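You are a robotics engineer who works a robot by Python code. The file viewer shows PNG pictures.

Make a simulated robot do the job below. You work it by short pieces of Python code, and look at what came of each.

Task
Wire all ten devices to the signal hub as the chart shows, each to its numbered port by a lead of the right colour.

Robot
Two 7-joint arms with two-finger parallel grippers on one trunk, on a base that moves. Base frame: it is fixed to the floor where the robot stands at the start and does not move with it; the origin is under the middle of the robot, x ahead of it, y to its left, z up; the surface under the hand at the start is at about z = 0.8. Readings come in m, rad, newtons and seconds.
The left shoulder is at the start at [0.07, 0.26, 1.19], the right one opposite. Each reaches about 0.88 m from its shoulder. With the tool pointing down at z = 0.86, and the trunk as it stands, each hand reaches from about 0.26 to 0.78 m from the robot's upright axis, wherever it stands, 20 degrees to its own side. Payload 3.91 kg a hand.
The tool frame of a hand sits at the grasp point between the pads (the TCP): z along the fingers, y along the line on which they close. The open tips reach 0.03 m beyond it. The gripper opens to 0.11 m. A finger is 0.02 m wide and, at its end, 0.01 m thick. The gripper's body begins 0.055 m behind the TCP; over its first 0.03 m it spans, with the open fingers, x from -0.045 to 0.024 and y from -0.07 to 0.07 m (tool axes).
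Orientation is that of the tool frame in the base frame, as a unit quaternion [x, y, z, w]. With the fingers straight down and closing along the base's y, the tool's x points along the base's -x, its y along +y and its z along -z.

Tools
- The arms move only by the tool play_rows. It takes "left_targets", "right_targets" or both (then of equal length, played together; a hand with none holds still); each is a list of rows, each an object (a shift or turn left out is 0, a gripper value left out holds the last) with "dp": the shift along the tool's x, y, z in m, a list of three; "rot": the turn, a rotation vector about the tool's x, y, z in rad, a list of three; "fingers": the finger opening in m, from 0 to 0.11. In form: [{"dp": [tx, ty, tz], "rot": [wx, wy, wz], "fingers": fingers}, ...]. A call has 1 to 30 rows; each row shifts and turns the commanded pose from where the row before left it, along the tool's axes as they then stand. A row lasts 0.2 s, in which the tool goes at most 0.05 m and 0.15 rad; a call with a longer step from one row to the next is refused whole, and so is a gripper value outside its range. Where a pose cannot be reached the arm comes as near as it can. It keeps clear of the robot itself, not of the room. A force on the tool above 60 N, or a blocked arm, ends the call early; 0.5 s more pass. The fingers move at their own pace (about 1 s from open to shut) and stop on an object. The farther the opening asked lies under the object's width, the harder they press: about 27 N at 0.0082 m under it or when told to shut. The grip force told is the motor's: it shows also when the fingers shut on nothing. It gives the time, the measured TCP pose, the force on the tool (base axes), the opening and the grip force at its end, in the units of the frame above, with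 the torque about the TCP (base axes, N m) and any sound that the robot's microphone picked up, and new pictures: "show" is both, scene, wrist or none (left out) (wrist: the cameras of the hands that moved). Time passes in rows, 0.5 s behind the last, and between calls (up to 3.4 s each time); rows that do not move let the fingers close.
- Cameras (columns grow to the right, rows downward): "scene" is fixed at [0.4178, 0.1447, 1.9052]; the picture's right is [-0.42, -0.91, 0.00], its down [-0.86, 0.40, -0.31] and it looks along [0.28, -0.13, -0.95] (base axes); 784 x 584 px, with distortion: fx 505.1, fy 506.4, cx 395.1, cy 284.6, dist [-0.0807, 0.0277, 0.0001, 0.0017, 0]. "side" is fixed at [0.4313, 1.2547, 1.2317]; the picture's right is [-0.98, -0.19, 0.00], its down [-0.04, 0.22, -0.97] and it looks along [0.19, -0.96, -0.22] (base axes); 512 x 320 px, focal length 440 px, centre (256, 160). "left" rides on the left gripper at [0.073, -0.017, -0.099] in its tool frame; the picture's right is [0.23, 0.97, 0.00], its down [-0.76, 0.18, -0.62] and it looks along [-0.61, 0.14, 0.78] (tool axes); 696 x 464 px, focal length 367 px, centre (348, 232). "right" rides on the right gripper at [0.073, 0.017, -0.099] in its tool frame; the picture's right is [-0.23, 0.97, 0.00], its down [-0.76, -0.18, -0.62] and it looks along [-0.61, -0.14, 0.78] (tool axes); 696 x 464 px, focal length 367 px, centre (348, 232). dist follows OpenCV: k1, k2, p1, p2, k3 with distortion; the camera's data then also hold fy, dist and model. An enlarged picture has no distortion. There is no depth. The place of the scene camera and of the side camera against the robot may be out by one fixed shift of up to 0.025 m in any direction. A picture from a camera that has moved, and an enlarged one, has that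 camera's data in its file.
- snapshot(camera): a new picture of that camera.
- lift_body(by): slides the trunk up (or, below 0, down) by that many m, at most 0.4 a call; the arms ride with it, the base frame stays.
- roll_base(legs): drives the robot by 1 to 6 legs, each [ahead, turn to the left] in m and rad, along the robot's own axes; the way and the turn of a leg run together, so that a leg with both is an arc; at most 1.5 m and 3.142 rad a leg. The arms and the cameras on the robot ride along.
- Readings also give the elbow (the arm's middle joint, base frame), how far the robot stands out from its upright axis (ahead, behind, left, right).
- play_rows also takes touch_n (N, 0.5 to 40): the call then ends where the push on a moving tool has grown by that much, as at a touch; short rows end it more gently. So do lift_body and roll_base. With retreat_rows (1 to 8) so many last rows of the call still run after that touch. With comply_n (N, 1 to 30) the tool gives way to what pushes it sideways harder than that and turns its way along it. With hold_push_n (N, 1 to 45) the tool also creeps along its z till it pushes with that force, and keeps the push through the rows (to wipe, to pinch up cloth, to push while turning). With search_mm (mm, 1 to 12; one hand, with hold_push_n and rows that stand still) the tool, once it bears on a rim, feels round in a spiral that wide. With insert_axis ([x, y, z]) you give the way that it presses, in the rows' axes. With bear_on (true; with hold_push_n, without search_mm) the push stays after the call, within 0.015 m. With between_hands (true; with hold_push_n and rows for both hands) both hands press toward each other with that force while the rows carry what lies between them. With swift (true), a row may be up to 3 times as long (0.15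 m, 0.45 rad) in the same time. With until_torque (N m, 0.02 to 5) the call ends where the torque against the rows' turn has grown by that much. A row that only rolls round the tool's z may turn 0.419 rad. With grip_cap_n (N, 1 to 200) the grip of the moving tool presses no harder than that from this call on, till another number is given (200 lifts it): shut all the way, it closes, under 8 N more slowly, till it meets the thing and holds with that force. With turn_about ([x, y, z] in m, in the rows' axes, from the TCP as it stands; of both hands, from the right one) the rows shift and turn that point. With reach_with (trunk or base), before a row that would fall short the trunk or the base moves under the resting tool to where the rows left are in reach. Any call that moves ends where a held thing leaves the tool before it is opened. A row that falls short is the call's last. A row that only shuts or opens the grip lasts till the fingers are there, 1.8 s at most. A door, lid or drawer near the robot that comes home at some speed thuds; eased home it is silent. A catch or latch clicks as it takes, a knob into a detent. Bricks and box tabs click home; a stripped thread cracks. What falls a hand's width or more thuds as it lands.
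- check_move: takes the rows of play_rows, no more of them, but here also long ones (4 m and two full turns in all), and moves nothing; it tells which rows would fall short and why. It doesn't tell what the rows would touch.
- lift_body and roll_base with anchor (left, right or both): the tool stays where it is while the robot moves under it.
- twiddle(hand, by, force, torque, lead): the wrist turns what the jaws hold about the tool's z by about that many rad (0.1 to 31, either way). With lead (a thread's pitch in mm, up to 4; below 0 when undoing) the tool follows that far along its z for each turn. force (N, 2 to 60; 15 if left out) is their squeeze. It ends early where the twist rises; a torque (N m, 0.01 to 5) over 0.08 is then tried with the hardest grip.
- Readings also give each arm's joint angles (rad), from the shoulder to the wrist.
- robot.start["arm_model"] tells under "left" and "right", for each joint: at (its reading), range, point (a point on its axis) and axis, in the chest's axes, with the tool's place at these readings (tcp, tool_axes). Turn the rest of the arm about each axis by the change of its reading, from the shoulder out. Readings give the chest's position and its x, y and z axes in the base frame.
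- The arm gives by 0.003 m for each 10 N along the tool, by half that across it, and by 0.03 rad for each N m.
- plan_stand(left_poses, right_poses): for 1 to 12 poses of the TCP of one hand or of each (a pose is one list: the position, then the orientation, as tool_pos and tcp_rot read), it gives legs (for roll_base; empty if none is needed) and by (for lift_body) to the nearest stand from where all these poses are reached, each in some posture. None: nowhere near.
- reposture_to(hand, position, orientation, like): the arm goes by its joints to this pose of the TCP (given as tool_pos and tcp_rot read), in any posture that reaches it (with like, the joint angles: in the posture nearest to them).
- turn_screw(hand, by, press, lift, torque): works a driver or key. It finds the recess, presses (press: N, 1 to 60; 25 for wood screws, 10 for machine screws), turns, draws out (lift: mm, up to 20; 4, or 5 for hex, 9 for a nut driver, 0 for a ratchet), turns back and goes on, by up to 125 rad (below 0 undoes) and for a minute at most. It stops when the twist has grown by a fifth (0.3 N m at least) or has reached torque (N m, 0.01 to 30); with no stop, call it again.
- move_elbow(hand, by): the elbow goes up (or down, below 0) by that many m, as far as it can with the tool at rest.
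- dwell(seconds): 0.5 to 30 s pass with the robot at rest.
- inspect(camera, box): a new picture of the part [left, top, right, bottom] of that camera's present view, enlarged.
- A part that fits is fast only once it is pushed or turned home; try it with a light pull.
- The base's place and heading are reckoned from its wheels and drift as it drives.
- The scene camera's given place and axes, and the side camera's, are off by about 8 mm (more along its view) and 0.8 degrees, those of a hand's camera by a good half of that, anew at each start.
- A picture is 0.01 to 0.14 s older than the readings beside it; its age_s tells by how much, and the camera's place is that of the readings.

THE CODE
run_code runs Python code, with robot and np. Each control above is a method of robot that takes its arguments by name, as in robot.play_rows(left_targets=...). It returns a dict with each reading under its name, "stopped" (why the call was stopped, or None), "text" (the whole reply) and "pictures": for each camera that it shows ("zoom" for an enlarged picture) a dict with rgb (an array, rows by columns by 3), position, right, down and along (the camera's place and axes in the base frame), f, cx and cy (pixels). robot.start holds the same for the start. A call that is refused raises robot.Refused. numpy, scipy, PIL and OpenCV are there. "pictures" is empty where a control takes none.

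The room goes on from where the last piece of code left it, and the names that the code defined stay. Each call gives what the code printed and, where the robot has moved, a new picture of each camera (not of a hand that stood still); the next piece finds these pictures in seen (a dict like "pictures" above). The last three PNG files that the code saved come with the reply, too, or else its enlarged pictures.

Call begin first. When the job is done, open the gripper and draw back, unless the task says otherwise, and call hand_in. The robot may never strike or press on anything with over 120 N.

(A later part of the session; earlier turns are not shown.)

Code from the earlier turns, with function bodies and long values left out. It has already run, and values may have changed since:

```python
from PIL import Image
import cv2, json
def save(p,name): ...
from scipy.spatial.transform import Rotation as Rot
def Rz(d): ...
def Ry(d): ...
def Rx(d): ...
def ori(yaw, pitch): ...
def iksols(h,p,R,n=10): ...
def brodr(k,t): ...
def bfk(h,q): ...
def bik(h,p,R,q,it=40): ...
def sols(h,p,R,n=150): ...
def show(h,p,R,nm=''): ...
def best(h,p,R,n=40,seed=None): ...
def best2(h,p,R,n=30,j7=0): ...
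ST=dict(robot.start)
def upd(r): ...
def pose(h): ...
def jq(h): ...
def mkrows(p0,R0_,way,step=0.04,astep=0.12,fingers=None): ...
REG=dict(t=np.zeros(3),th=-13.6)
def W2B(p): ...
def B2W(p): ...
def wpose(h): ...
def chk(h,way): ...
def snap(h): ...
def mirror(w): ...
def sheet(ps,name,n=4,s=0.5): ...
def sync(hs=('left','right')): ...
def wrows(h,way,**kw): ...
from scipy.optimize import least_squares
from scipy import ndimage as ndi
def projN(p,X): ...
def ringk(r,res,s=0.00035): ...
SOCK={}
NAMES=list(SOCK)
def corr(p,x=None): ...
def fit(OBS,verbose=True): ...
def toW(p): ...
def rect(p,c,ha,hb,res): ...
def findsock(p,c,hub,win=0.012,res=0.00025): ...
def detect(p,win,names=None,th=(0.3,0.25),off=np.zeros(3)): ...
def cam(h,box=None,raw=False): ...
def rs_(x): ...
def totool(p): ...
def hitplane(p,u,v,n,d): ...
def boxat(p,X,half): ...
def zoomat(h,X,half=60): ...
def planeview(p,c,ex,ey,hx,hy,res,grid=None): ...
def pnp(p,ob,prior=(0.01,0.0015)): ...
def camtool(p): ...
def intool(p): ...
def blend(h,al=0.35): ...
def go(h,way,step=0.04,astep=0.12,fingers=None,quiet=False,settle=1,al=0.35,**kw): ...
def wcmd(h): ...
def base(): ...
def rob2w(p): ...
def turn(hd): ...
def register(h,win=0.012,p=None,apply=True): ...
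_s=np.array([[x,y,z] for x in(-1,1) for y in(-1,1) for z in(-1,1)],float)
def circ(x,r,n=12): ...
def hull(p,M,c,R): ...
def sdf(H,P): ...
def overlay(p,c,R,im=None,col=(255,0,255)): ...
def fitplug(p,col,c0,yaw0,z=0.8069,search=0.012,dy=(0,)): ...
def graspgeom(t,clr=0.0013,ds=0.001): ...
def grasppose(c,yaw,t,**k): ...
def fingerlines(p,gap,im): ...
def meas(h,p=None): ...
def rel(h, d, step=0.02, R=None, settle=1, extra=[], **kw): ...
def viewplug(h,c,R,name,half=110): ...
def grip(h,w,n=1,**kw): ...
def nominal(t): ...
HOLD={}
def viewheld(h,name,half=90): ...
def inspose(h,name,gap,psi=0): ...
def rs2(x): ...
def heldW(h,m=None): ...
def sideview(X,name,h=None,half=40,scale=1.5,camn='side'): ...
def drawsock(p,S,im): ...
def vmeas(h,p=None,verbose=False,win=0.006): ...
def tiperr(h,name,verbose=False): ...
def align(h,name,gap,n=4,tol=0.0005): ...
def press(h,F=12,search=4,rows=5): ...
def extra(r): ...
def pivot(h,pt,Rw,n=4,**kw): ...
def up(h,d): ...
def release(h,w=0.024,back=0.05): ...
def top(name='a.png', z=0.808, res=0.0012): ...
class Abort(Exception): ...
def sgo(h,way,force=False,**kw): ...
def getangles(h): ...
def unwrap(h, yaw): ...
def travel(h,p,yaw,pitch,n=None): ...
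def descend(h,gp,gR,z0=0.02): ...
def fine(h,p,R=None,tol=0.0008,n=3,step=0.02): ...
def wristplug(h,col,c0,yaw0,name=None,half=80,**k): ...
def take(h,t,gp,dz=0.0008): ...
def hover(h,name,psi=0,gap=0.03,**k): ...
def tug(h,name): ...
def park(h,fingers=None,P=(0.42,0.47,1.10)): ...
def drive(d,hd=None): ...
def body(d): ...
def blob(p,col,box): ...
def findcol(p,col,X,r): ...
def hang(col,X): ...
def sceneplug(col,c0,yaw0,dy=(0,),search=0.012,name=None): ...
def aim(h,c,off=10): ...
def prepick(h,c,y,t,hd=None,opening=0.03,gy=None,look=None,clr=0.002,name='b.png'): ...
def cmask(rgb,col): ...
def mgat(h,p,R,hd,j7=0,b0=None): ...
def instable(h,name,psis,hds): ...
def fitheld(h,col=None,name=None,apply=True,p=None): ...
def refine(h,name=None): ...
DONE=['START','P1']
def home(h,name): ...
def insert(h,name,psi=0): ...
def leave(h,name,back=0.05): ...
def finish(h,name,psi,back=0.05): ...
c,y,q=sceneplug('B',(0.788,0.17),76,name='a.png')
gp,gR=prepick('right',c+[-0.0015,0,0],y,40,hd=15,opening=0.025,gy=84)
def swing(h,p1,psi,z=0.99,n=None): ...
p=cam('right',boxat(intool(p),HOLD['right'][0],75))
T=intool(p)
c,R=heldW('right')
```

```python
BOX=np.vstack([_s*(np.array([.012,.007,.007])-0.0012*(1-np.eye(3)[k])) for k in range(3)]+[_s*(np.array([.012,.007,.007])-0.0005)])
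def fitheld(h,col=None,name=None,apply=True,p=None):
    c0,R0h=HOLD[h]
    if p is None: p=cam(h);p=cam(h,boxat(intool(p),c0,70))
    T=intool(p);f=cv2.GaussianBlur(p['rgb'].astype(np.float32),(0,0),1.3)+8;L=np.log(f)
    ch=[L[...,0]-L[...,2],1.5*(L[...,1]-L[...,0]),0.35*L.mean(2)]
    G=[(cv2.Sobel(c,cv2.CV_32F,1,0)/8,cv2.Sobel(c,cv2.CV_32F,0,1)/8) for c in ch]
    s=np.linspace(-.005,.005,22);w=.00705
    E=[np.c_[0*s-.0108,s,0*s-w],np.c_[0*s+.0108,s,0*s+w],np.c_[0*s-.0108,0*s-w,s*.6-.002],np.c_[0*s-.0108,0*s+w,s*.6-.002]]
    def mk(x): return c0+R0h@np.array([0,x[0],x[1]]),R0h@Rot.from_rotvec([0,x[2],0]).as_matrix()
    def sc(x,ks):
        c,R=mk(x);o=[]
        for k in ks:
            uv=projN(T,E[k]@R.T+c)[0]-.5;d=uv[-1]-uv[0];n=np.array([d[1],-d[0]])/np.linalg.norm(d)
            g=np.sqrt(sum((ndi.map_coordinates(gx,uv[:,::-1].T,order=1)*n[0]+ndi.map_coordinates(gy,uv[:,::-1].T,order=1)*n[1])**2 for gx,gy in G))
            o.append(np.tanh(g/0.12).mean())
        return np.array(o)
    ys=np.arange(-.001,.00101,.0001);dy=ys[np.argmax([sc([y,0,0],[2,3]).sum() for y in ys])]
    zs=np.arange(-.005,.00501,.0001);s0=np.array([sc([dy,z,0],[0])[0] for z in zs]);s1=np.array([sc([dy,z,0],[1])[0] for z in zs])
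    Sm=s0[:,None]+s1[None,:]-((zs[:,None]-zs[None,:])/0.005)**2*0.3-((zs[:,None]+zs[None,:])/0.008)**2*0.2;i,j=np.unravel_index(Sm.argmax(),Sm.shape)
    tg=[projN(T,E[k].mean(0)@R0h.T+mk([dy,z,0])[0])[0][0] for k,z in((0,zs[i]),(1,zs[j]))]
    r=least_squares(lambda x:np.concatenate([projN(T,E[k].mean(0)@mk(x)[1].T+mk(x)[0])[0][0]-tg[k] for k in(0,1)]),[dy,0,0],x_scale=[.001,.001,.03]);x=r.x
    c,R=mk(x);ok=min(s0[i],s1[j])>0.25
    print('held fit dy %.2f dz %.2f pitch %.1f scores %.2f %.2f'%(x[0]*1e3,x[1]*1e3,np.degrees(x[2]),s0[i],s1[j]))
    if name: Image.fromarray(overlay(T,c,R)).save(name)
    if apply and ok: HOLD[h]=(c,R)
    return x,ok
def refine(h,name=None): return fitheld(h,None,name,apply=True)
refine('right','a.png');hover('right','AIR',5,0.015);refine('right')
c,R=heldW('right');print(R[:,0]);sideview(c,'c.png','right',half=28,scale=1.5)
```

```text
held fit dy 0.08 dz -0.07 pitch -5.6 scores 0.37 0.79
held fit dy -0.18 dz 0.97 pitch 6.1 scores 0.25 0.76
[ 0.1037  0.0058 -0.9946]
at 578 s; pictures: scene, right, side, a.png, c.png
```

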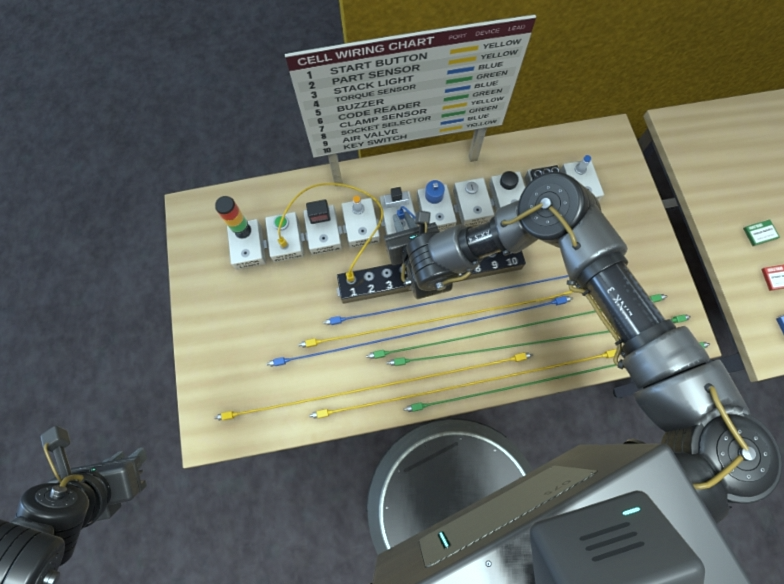

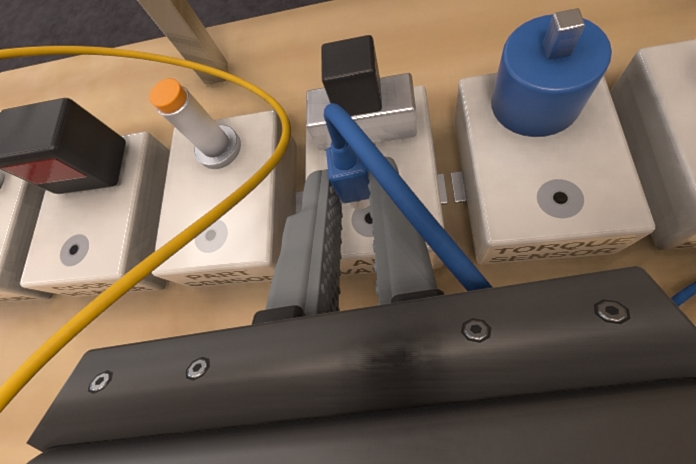

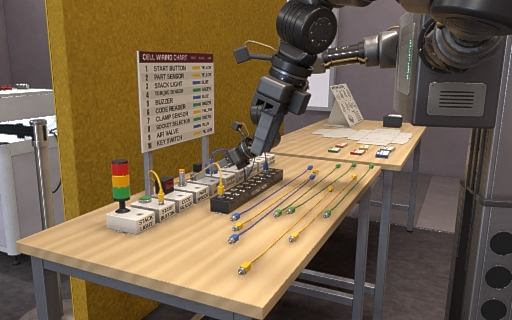

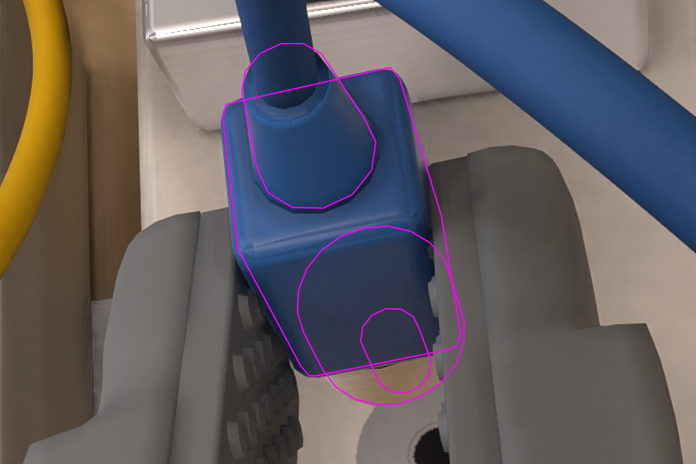

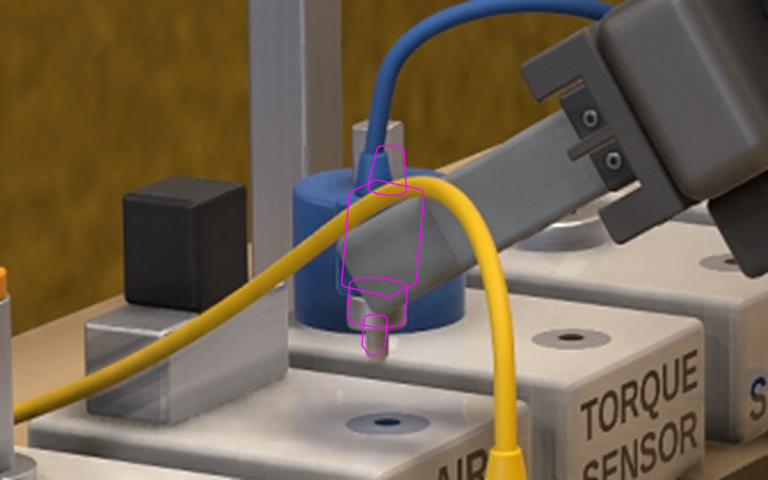

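```python
c,R=HOLD['right'];Rb=R@Rot.from_rotvec([0,-np.radians(6.1),0]).as_matrix();HOLD['right']=(c-Rb@np.array([0,-0.00018,0.00097]),Rb)
ip,iR=inspose('right','AIR',0.012,5);fine('right',ip,iR,n=2,step=0.008);align('right','AIR',0.005)
c,R=heldW('right',vmeas('right'));sideview(c,'a.png','right',half=28,scale=1.5)
ok,e=insert('right','AIR',5)
sideview(c,'b.png',None,half=28,scale=1.5)
```

```text
vmeas ['CODE', 'PART', 'TORQUE'] [ 0.4 -0.6 -0.2] [0.04 0.   0.06]
tip-sock mm [-0.02 -0.38  5.19] axis [-0.002 -0.004 -1.   ]
vmeas ['CODE', 'PART', 'TORQUE'] [-0.2 -0.9  0.7] [ 0.06 -0.    0.04]
tip-sock mm [ 0.14 -0.67  4.43] axis [-0.004 -0.003 -1.   ]
pre-push [-0.2 -0.3 -3.3] [ 0.008 -0.004 -1.   ] [-0.8, 0.0, 7.8] 
push 16 [-0.2 -0.3 -8.4] [ 0.014 -0.002 -1.   ] [-0.8, -0.7, 13.9] heard: snap
at 586 s; pictures: scene, right, side, a.png, b.png
```

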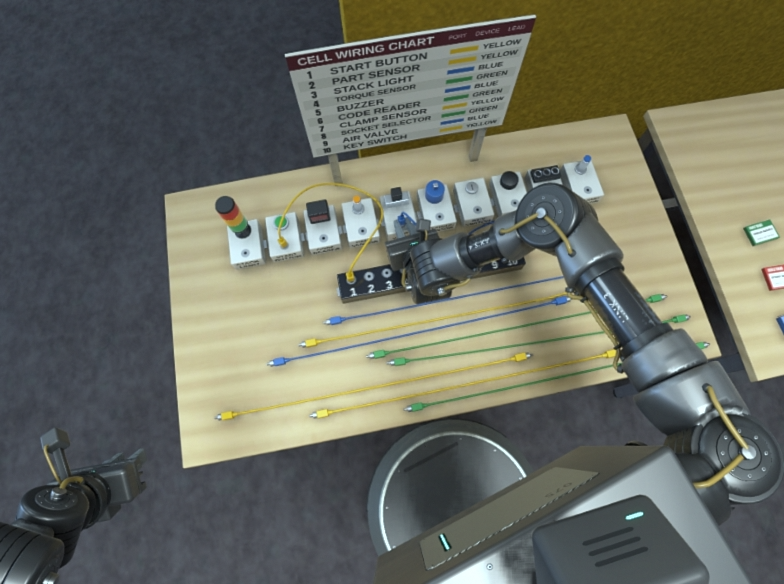

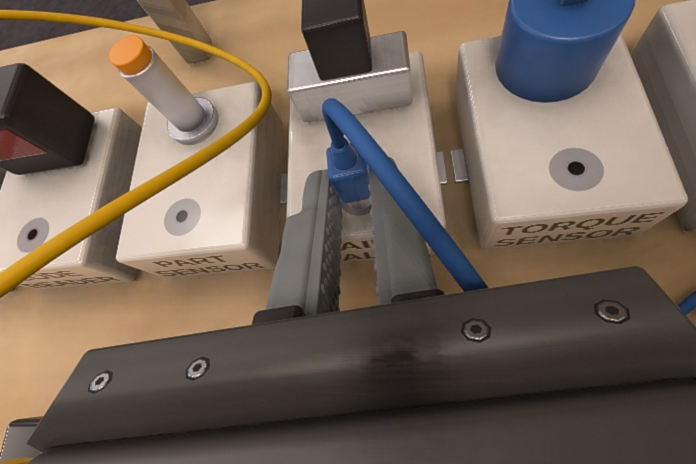

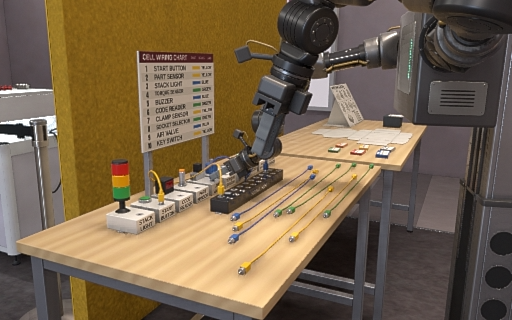

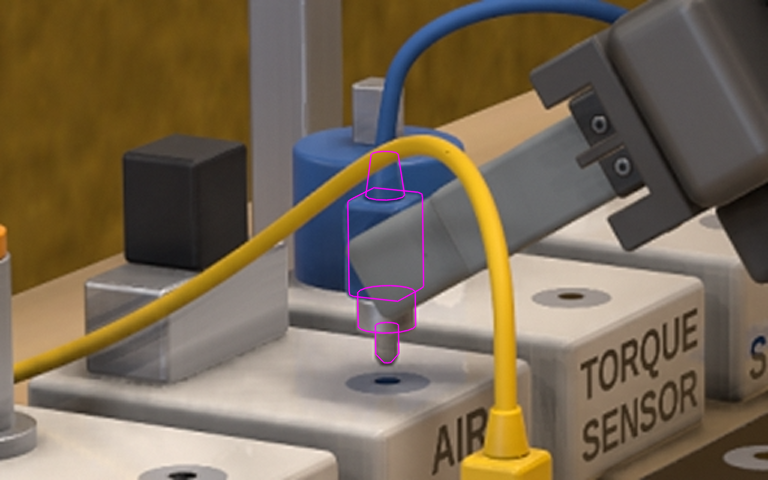

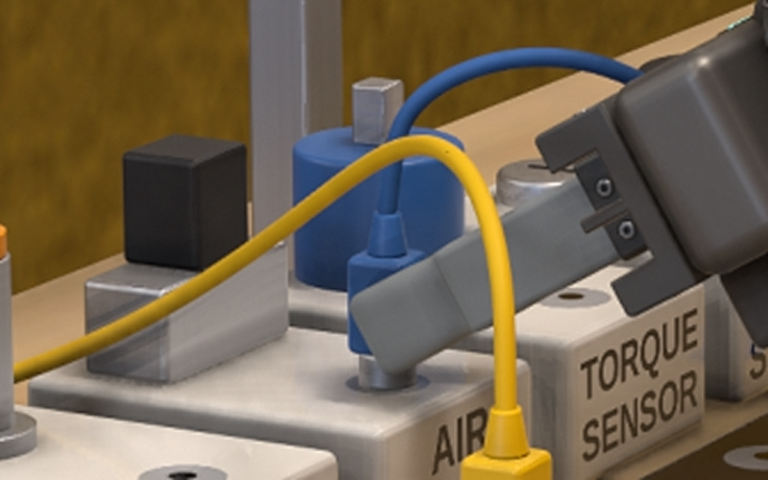

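```python
tug('right','AIR');release('right',back=0.07);DONE.append('AIR')
save(cam('side',[150,120,330,232]),'a.png')
```

```text
tug [-1.8, -0.03, -3.53] tip [-0.2 -0.3 -8.4] 
released 0.0238 [0.2, -0.5, 0.5]
at 592 s; pictures: scene, right, side, a.png
```

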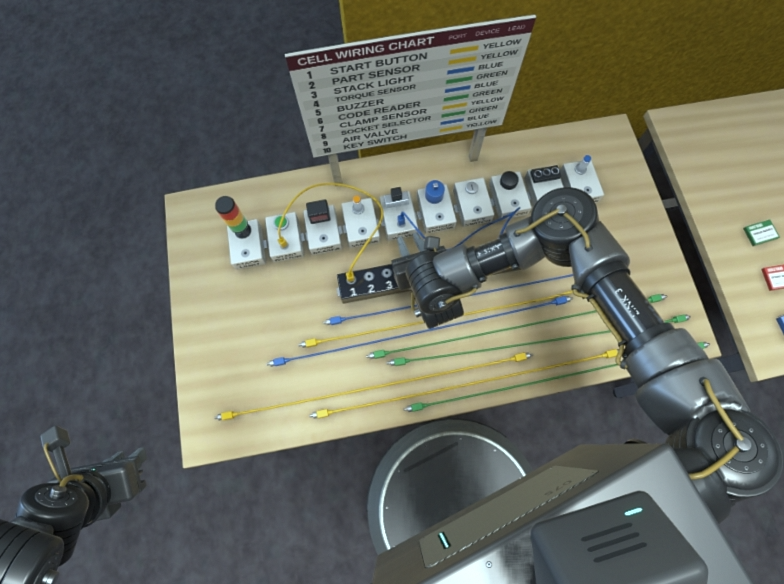

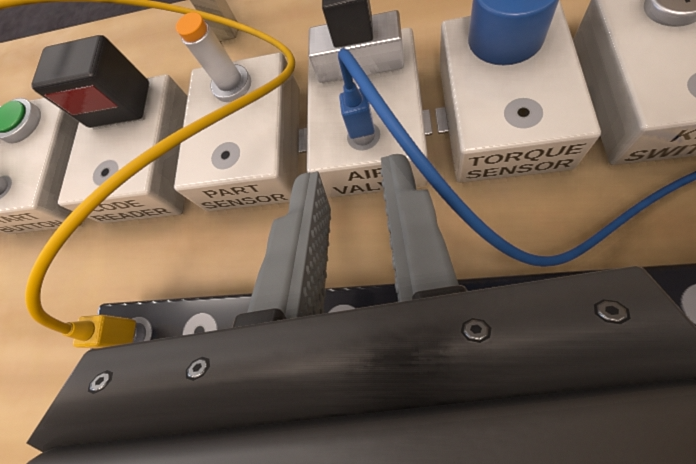

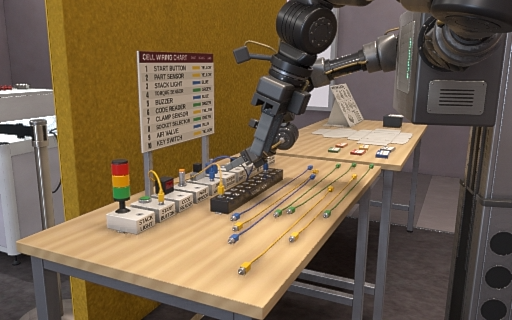

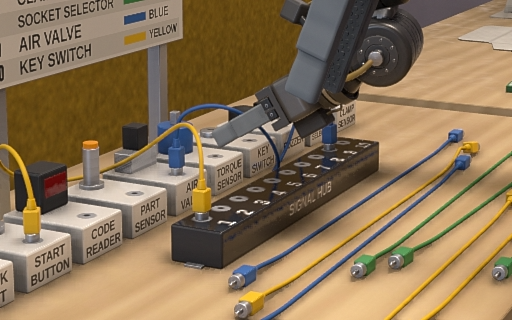

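```python
p,R=wcmd('right');go('right',[(p+[-0.02,0,0.11],R)],quiet=True,step=0.02);turn(0);park('right')
top();save(cam('side',[150,120,330,232]),'b.png')
```

```text
base (array([0.1326, 0.0966]), np.float64(0.17027671981100667))
at 599 s; pictures: scene, right, left, side, a.png, b.png
```

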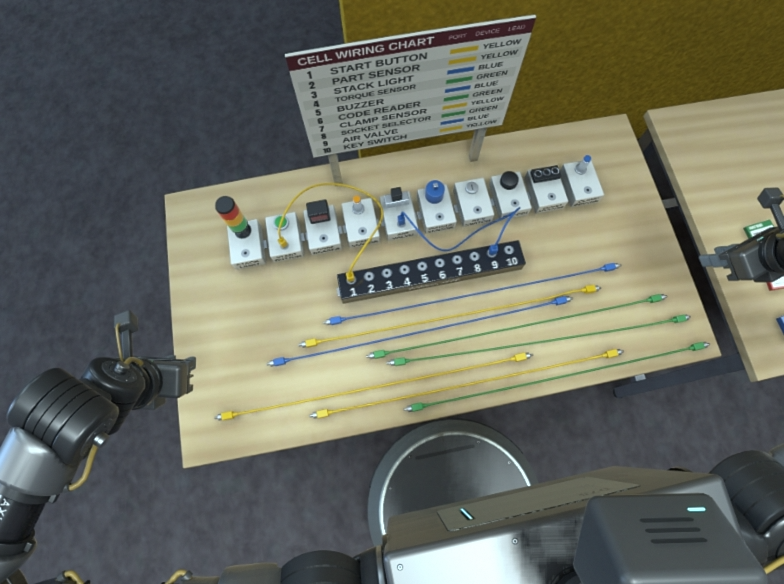

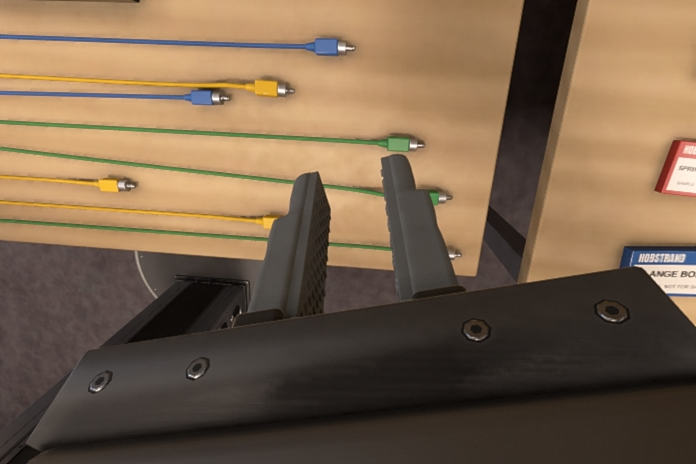

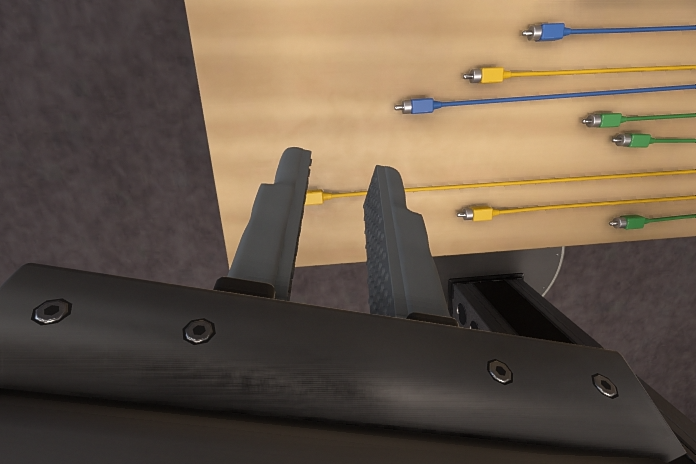

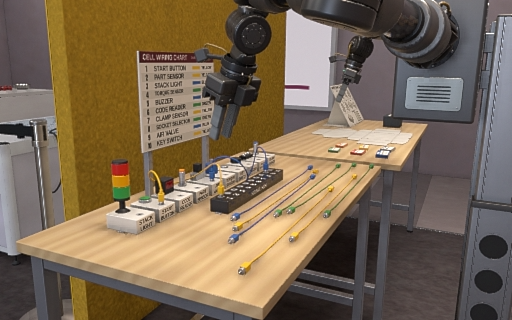

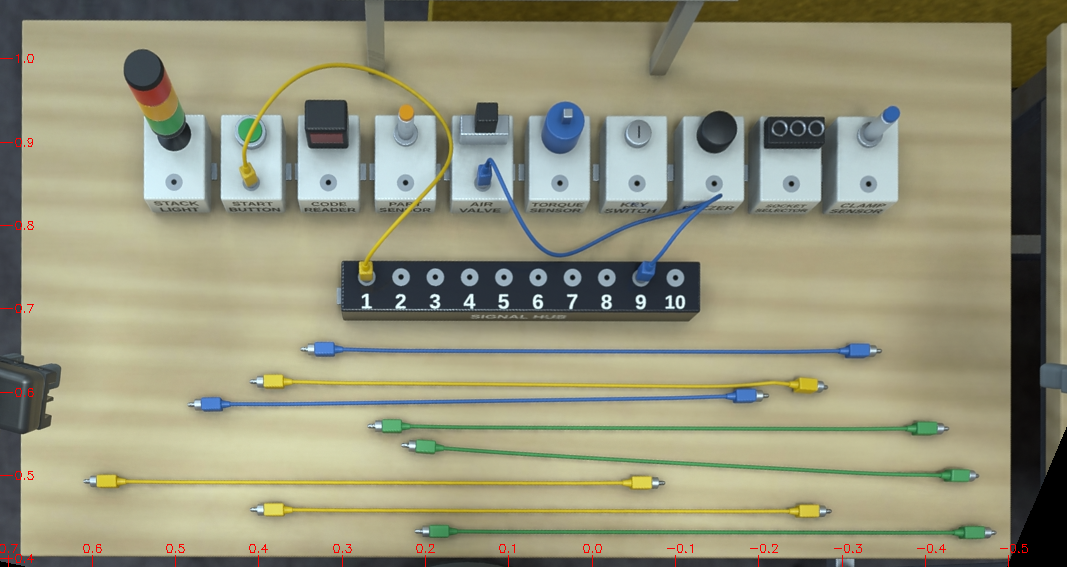

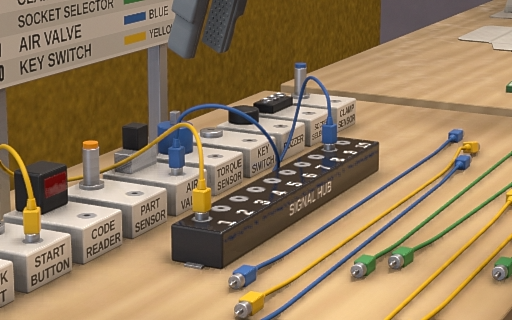

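```python
def pick(h,col,c0,y0,t=50,hd=None,opening=0.028,dy=(0,),gy=None,go_on=True,search=0.012,clr=0.0014):
    c,y,q=sceneplug(col,c0,y0,dy=dy,name='a.png',search=search);print('plug',c,round(y,1),round(q,2))
    if q<0.85: raise Abort('poor fit')
    gp,gR=prepick(h,c,y,t,hd=hd,opening=opening,gy=gy,clr=clr)
    if go_on: take(h,t,gp,dz=0.0008)
    return c,y
c,y=pick('right','Y',(0.613,0.385),90,hd=25)
instable('right','PART',[-10,0,10,20],[8,15,22,30])
```

```text
plug [0.6124 0.3809 0.8076] 89.4 0.91
base (array([0.1358, 0.0974]), np.float64(25.495011264593394))
register 8 shift mm [ 1.  -0.2  0.6] deg [ 0.04 -0.01  0.16] px 0.26
at grasp, err mm [ 0.5  0.7 -1.1] F [-0.2, 1.2, 0.8]
grip 0.0139 26.8 [0.0, -0.7, 1.7]
lifted 0.0139 [0.1, -0.8, -0.7]
PART hd [8, 15, 22, 30]
 psi -10 [0.2, 0.38, 0.33, 0.41]
 psi 0 [0.29, 0.45, 0.6, 0.51]
 psi 10 [0.36, 0.53, 0.55, 0.47]
 psi 20 [0.42, 0.6, 0.67, 0.63]
at 617 s; pictures: scene, right, left, side, a.png, b.png
```

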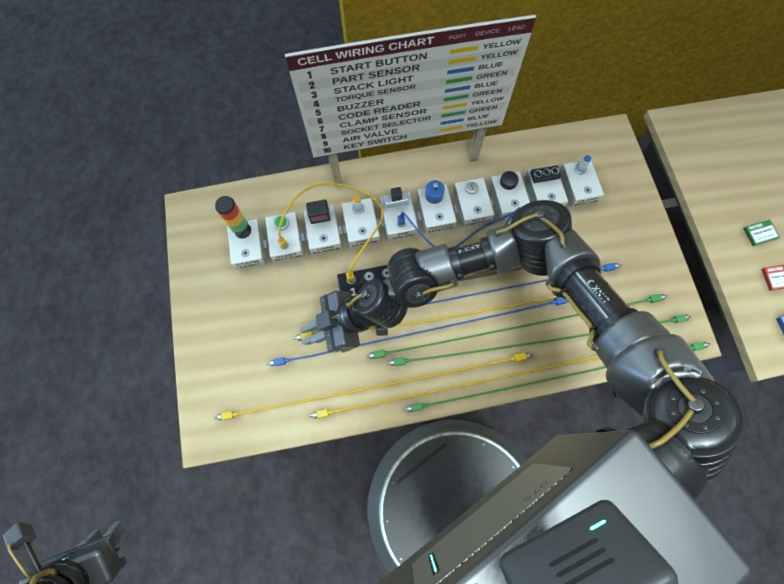

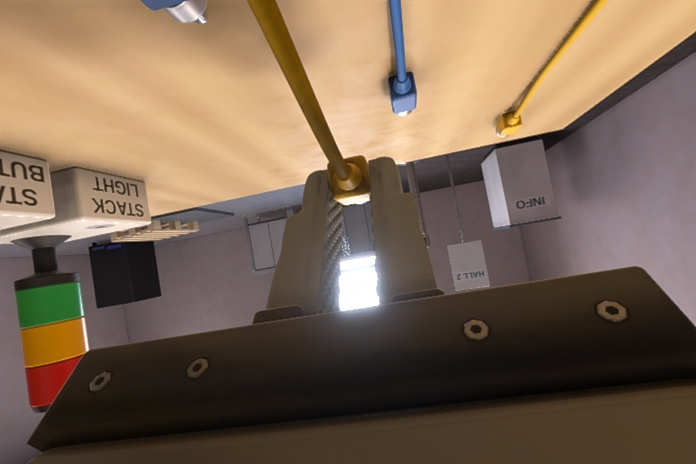

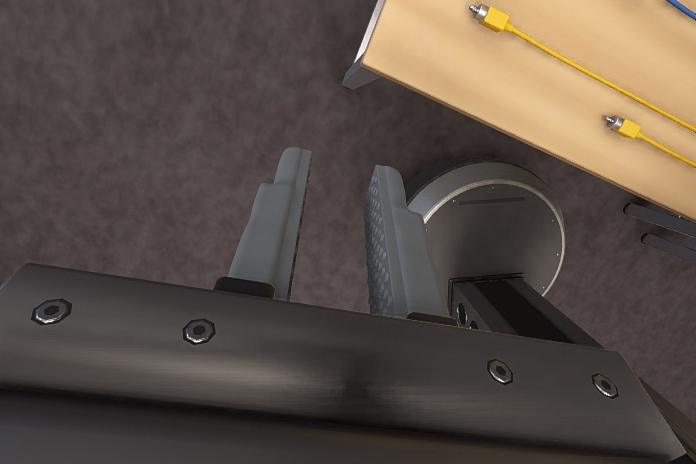

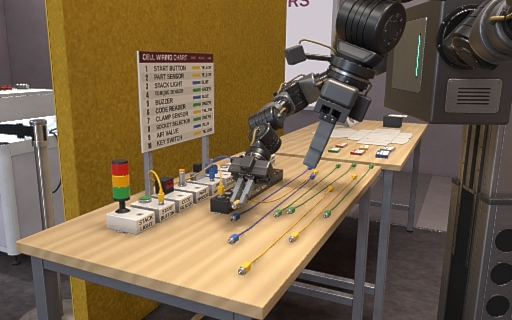

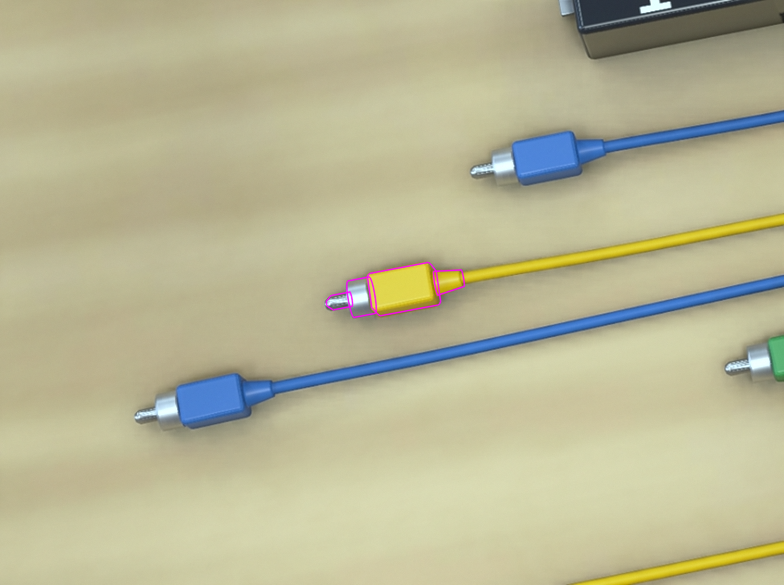

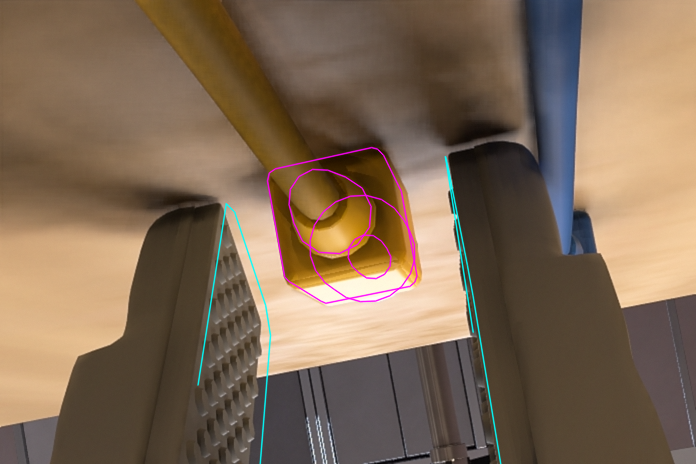

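```python
swing('right',[0.74,0.23],5,z=0.99)
register('right',win=0.006);refine('right','a.png');hover('right','PART',5,0.03);register('right',win=0.006)
c,R=heldW('right');sideview(c,'b.png','right',half=40,scale=1.3)
```

```text
swung [0.7385 0.231  0.9893] [-0.7, -0.3, -0.3]
register 8 shift mm [0.1 1.  0.4] deg [-0.08 -0.01 -0.02] px 0.03
held fit dy -0.58 dz -1.11 pitch 7.1 scores 0.41 0.92
register 2 shift mm [ 1.1  3.9 -6.9] deg [-0.02  0.    0.54] px 0.02
at 626 s; pictures: scene, right, side, a.png, b.png
```

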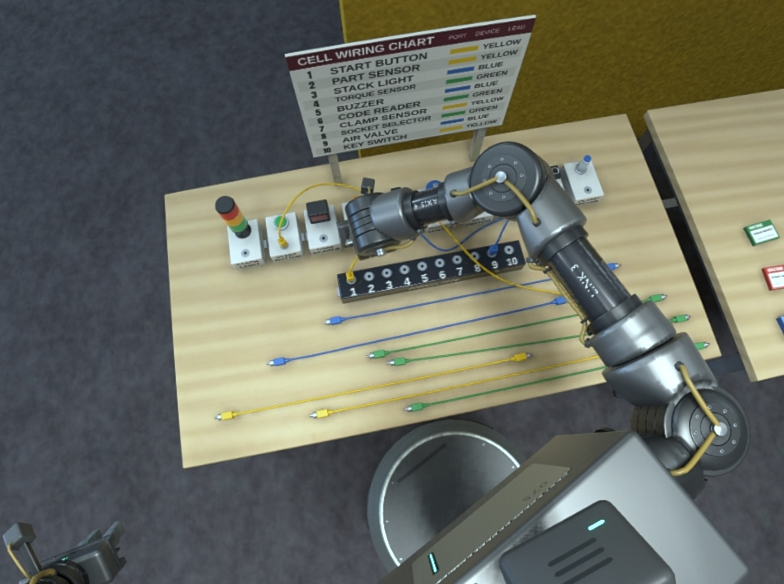

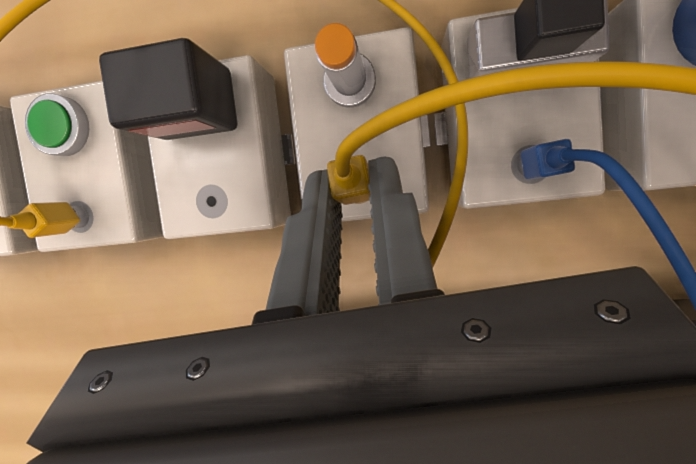

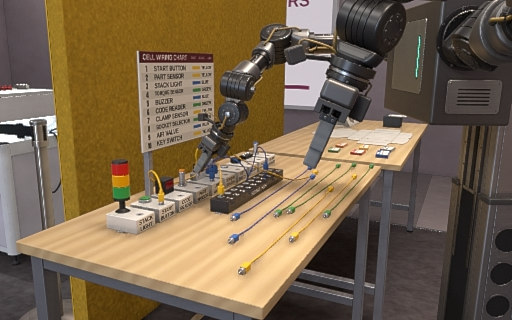

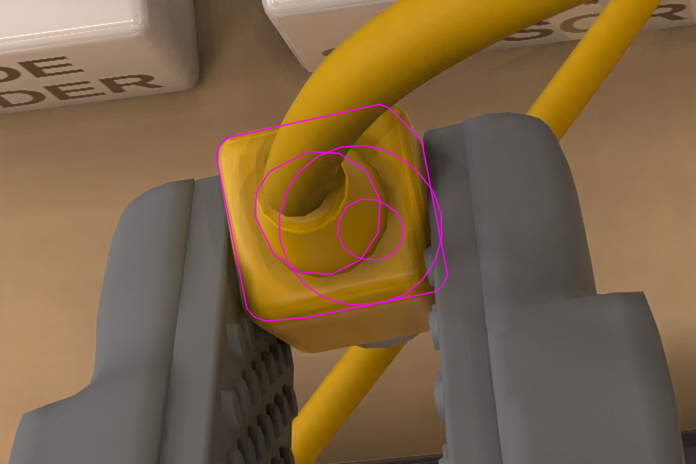

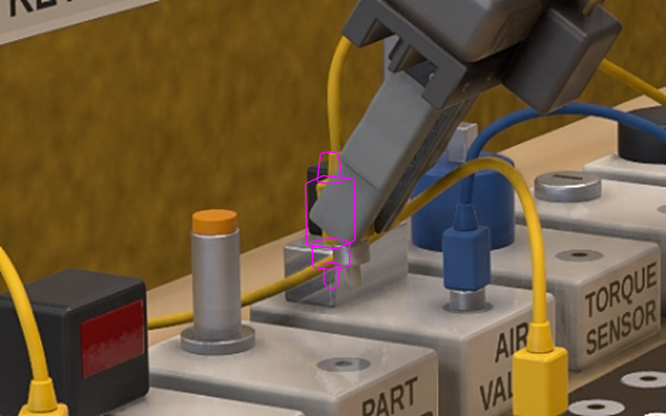

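```python
_detect=detect
def detect(p,win,names=None,th=(0.3,0.25),off=np.zeros(3)):
    names=[n for n in (names or NAMES) if n not in DONE and n not in SKIP]
    if not names:return {}
    if p.get('h') in HELDHANDS:
        T=intool(p);uvp=projN(T,HOLD[p['h']][0])[0][0];sc=p['f']/367
        names=[n for n in names if np.linalg.norm(projN(p,SOCK[n])[0][0]-uvp)>42*sc]
        if not names:return {}
    return _detect(p,win,names,th,off)
SKIP=[];HELDHANDS=['right']
def register(h,win=0.012,p=None,apply=True):
    p=p or cam(h);ob=detect(p,win,th=(0.4,0.3))
    if len(ob)>=2:
        D=np.array([ob[n][1]-SOCK[n] for n in ob]);k=np.argmax([(np.linalg.norm(D-d,axis=1)<0.0035).sum()+0.1*sum(ob[n][2]) for d,n in zip(D,ob)])
        ob={n:o for (n,o),d in zip(ob.items(),D) if np.linalg.norm(d-D[k])<0.005}
    if len(ob)<1 or (len(ob)==1 and min(list(ob.values())[0][2])<0.5): print('register: too few',{n:o[2] for n,o in ob.items()});return None
    S=np.array([SOCK[n] for n in ob]);U=np.array([ob[n][0] for n in ob])
    def mk(x):
        q=dict(p);Rm=Rot.from_rotvec(x[3:]).as_matrix();q['position']=p['position']+x[:3]
        for k in('right','down','along'):q[k]=Rm@p[k]
        return q
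    f=lambda x:np.r_[((projN(mk(x),S)[0]-U)/(0.15*p['f']/367)).ravel(),x/np.array([.01,.01,.001,.001,.001,.008])]
    s=least_squares(f,np.zeros(6),loss='soft_l1',x_scale=0.001);x=s.x;q=mk(x);e=0.15*np.sqrt(np.mean(s.fun[:-6]**2))
    good=e<0.6 and abs(x[2])<0.003
    print('register',len(ob) if len(ob)>3 else list(ob),'shift mm',(x[:3]*1000).round(1),'yaw %.2f px %.2f'%(np.degrees(x[5]),e),'' if good else 'REJECTED')
    if apply and good:
        c=p['position'];dt=np.r_[x[:2],0];dth=np.degrees(x[5])
        REG['t']=REG['t']+Rz(REG['th'])@(c-Rz(-dth)@(c+dt));REG['t'][2]=0;REG['th']-=dth
    return q if good else None
def fitheld(h,col=None,name=None,apply=True,p=None):
    c0,R0h=HOLD[h]
    if p is None: p=cam(h);p=cam(h,boxat(intool(p),c0,70))
    T=intool(p);f=cv2.GaussianBlur(p['rgb'].astype(np.float32),(0,0),1.3)+8;L=np.log(f)
    ch=[L[...,0]-L[...,2],1.5*(L[...,1]-L[...,0]),0.35*L.mean(2)]
    G=[(cv2.Sobel(c,cv2.CV_32F,1,0)/8,cv2.Sobel(c,cv2.CV_32F,0,1)/8) for c in ch]
    s=np.linspace(-.005,.005,22);w=.00705
    E=[np.c_[0*s-.0108,s,0*s-w],np.c_[0*s+.0108,s,0*s+w],np.c_[0*s-.0108,0*s-w,s*.6-.002],np.c_[0*s-.0108,0*s+w,s*.6-.002],np.c_[0*s-.0108,s,0*s+w]]
    def mk(x): return c0+R0h@np.array([0,x[0],x[1]]),R0h@Rot.from_rotvec([0,x[2],0]).as_matrix()
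    def sc(x,ks):
        c,R=mk(x);o=[]
        for k in ks:
            uv=projN(T,E[k]@R.T+c)[0]-.5;d=uv[-1]-uv[0];n=np.array([d[1],-d[0]])/np.linalg.norm(d)
            g=np.sqrt(sum((ndi.map_coordinates(gx,uv[:,::-1].T,order=1)*n[0]+ndi.map_coordinates(gy,uv[:,::-1].T,order=1)*n[1])**2 for gx,gy in G))
            o.append(np.tanh(g/0.12).mean())
        return np.array(o)
    ys=np.arange(-.001,.00101,.0001);dy=ys[np.argmax([sc([y,0,0],[2,3]).sum()-(y/.002)**2*.3 for y in ys])]
    zs=np.arange(-.005,.00501,.0001);s0=np.array([sc([dy,z,0],[0])[0] for z in zs]);s1=np.array([sc([dy,z,0],[1])[0] for z in zs])
    vv=lambda k:np.array([projN(T,E[k].mean(0)@R0h.T+mk([dy,z,0])[0])[0][0,1] for z in zs]);px=T['f']/0.14
    beyond=(vv(1)[None,:]-vv(4)[:,None])/px
    Sm=s0[:,None]+np.minimum(s1,0.6)[None,:]+0.1*s1[None,:]-((zs[:,None]-zs[None,:])/0.005)**2*0.3-((zs[:,None]+zs[None,:])/0.008)**2*0.2-(beyond<0.001)
    i,j=np.unravel_index(Sm.argmax(),Sm.shape)
    tg=[projN(T,E[k].mean(0)@R0h.T+mk([dy,z,0])[0])[0][0] for k,z in((0,zs[i]),(1,zs[j]))]
    r=least_squares(lambda x:np.concatenate([projN(T,E[k].mean(0)@mk(x)[1].T+mk(x)[0])[0][0]-tg[k] for k in(0,1)]),[dy,0,0],x_scale=[.001,.001,.03]);x=r.x
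    c,R=mk(x);ok=min(s0[i],s1[j])>0.27
    print('held fit dy %.2f dz %.2f pitch %.1f scores %.2f %.2f'%(x[0]*1e3,x[1]*1e3,np.degrees(x[2]),s0[i],s1[j]),'' if ok else 'NOT USED')
    if name: Image.fromarray(overlay(T,c,R)).save(name)
    if apply and ok: HOLD[h]=(c,R)
    return x,ok
c_,R_=nominal(50);HOLD['right']=(c_+R_[:,2]*0.0008,R_)
p,R=wcmd('right');sgo('right',[(p+[0,0,0.07],R)],step=0.02);sgo('right',[([0.75,0.22,0.99],ori(185,-40))],step=0.02)
register('right',win=0.012);refine('right','a.png');hover('right','PART',5,0.025)
c,R=heldW('right',vmeas('right',verbose=True));sideview(c,'b.png','right',half=40,scale=1.3)
```

```text
register 8 shift mm [-0.4 -3.6 -0. ] yaw -0.64 px 0.05 
held fit dy -0.61 dz 0.49 pitch -1.8 scores 0.48 0.74 
vmeas ['CODE'] [-0.7 -0.5 -0. ] [-0.  0.  0.]
at 631 s; pictures: scene, right, side, a.png, b.png
```

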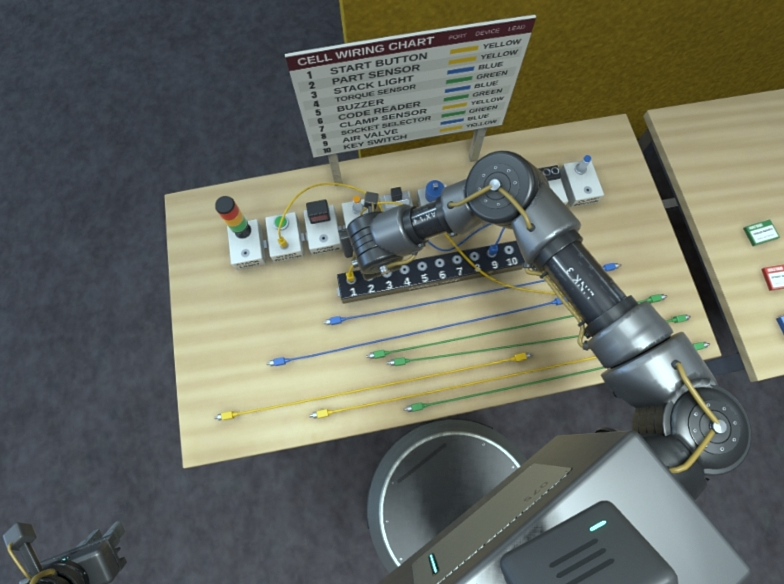

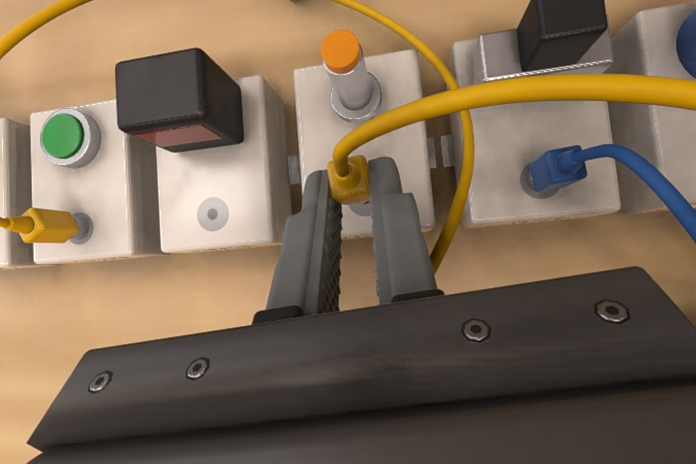

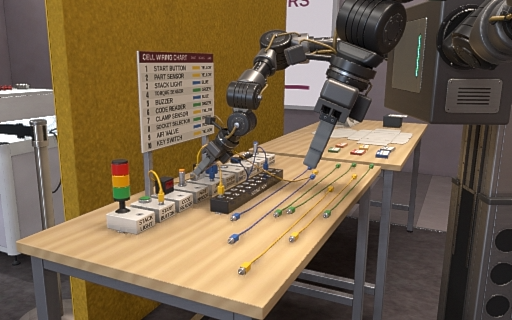

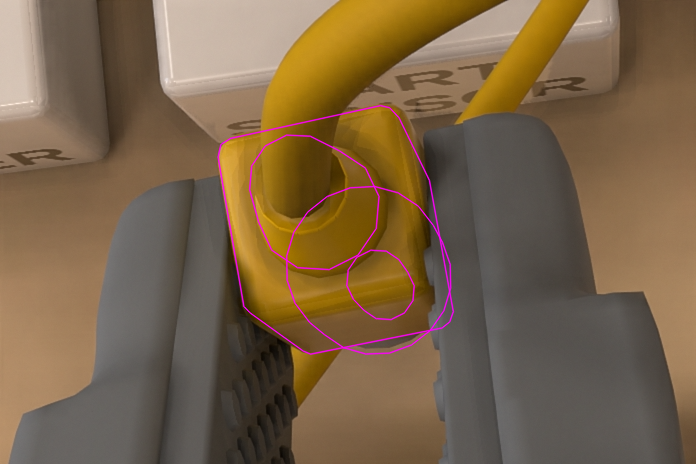

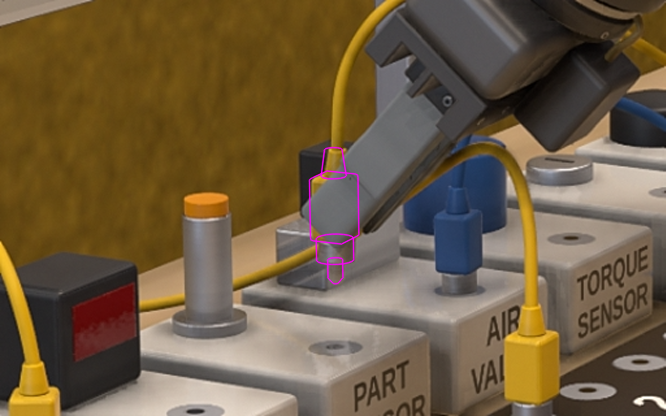

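```python
import inspect as _i
def leave(h,name,back=0.06,rise=0.10):
    tug(h,name);release(h,back=back);DONE.append(name)
    if h in HELDHANDS: HELDHANDS.remove(h)
    if rise:
        p,R=wcmd(h);r=go(h,[(p+[-0.01,0,rise],R)],quiet=True,step=0.02,touch_n=3.5);print('clear',ST[h+'_force'],extra(r))
        if r['stopped']: raise Abort('snag')
def take(h,t,gp,dz=0.0008):
    grip(h,0.0);print('grip',ST[h+'_finger_gap'],ST[h+'_finger_force'],ST[h+'_force'])
    if not 0.0125<ST[h+'_finger_gap']<0.0155: raise Abort('grip width')
    c_,R_=nominal(t);HOLD[h]=(c_+R_[:,2]*dz,R_);HELDHANDS.append(h)
    r=rel(h,np.array([0,0,0.06]),step=0.015);print('lifted',ST[h+'_finger_gap'],ST[h+'_force'])
def refine(h,name=None):
    c0,R0h=HOLD[h];x,ok=fitheld(h,None,name,apply=False)
    if ok: HOLD[h]=(c0+R0h@np.array([0,x[0],x[1]]),R0h@Rot.from_rotvec([0,x[2]+np.radians(1.2),0]).as_matrix())
    return x,ok
finish('right','PART',5)
turn(0);park('right');top()
```

```text
vmeas ['CODE'] [-1.9 -0.1 -0. ] [-0.    0.    0.01]
tip-sock mm [0.34 0.18 3.71] axis [-0.002  0.001 -1.   ]
pre-push [ 0.2  0.8 -4.8] [ 0.008  0.001 -1.   ] [-1.3, -0.4, 7.8] 
push 16 [ 0.2  0.2 -9.3] [ 0.014  0.003 -1.   ] [-2.2, -1.9, 15.7] heard: snap
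tug [-0.36, -0.08, -2.13] tip [  0.3   0.9 -10.2] 
released 0.0242 [0.1, 0.1, -0.5] 
clear [-0.5, -0.2, -0.6] 
base (array([0.1375, 0.097 ]), np.float64(1.0237949342680501))
at 653 s; pictures: scene, right, left, side, a.png
```

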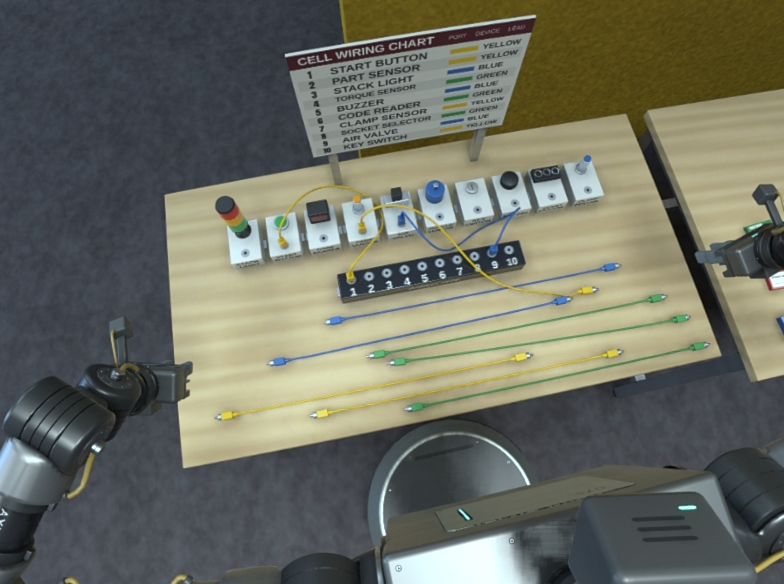

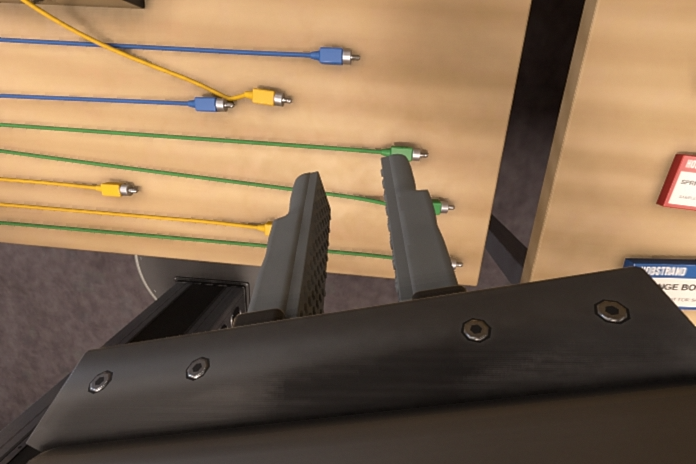

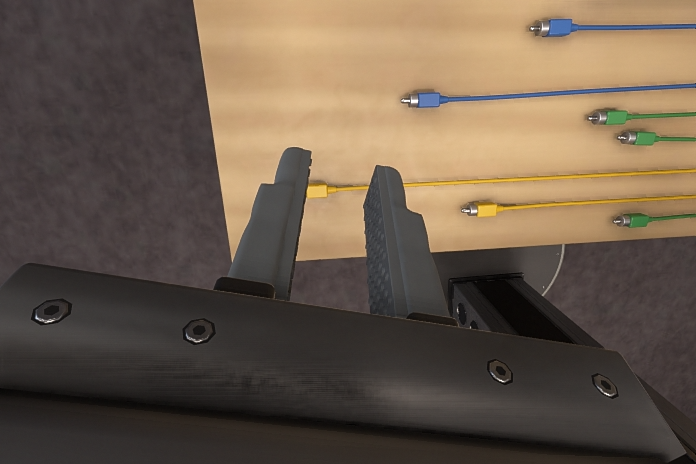

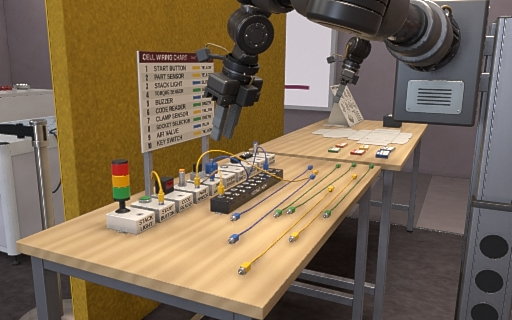

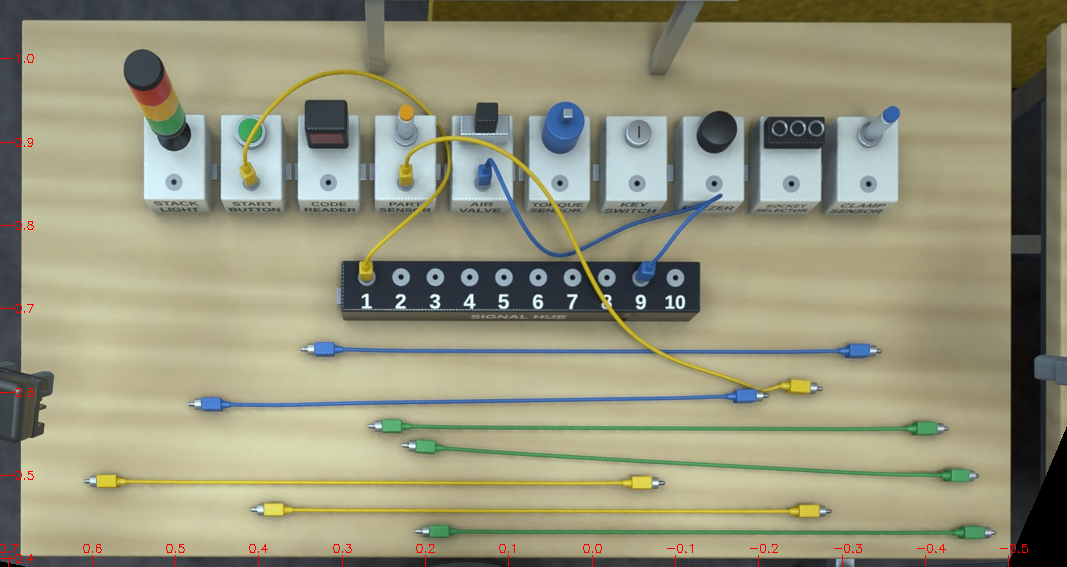

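```python
c,y=pick('left','Y',(0.607,-0.248),-93,hd=-40,go_on=False,opening=0.03)
```

```text
plug [ 0.6061 -0.2478  0.8076] -94.6 0.95
base (array([0.1349, 0.0967]), np.float64(-39.31243384294191))
register 5 shift mm [-4.9 -8.2 -0. ] yaw -0.92 px 0.02 
at grasp, err mm [1.  0.1 0.3] F [0.2, -0.6, -0.5]
at 666 s; pictures: scene, right, left, side, a.png, b.png
```

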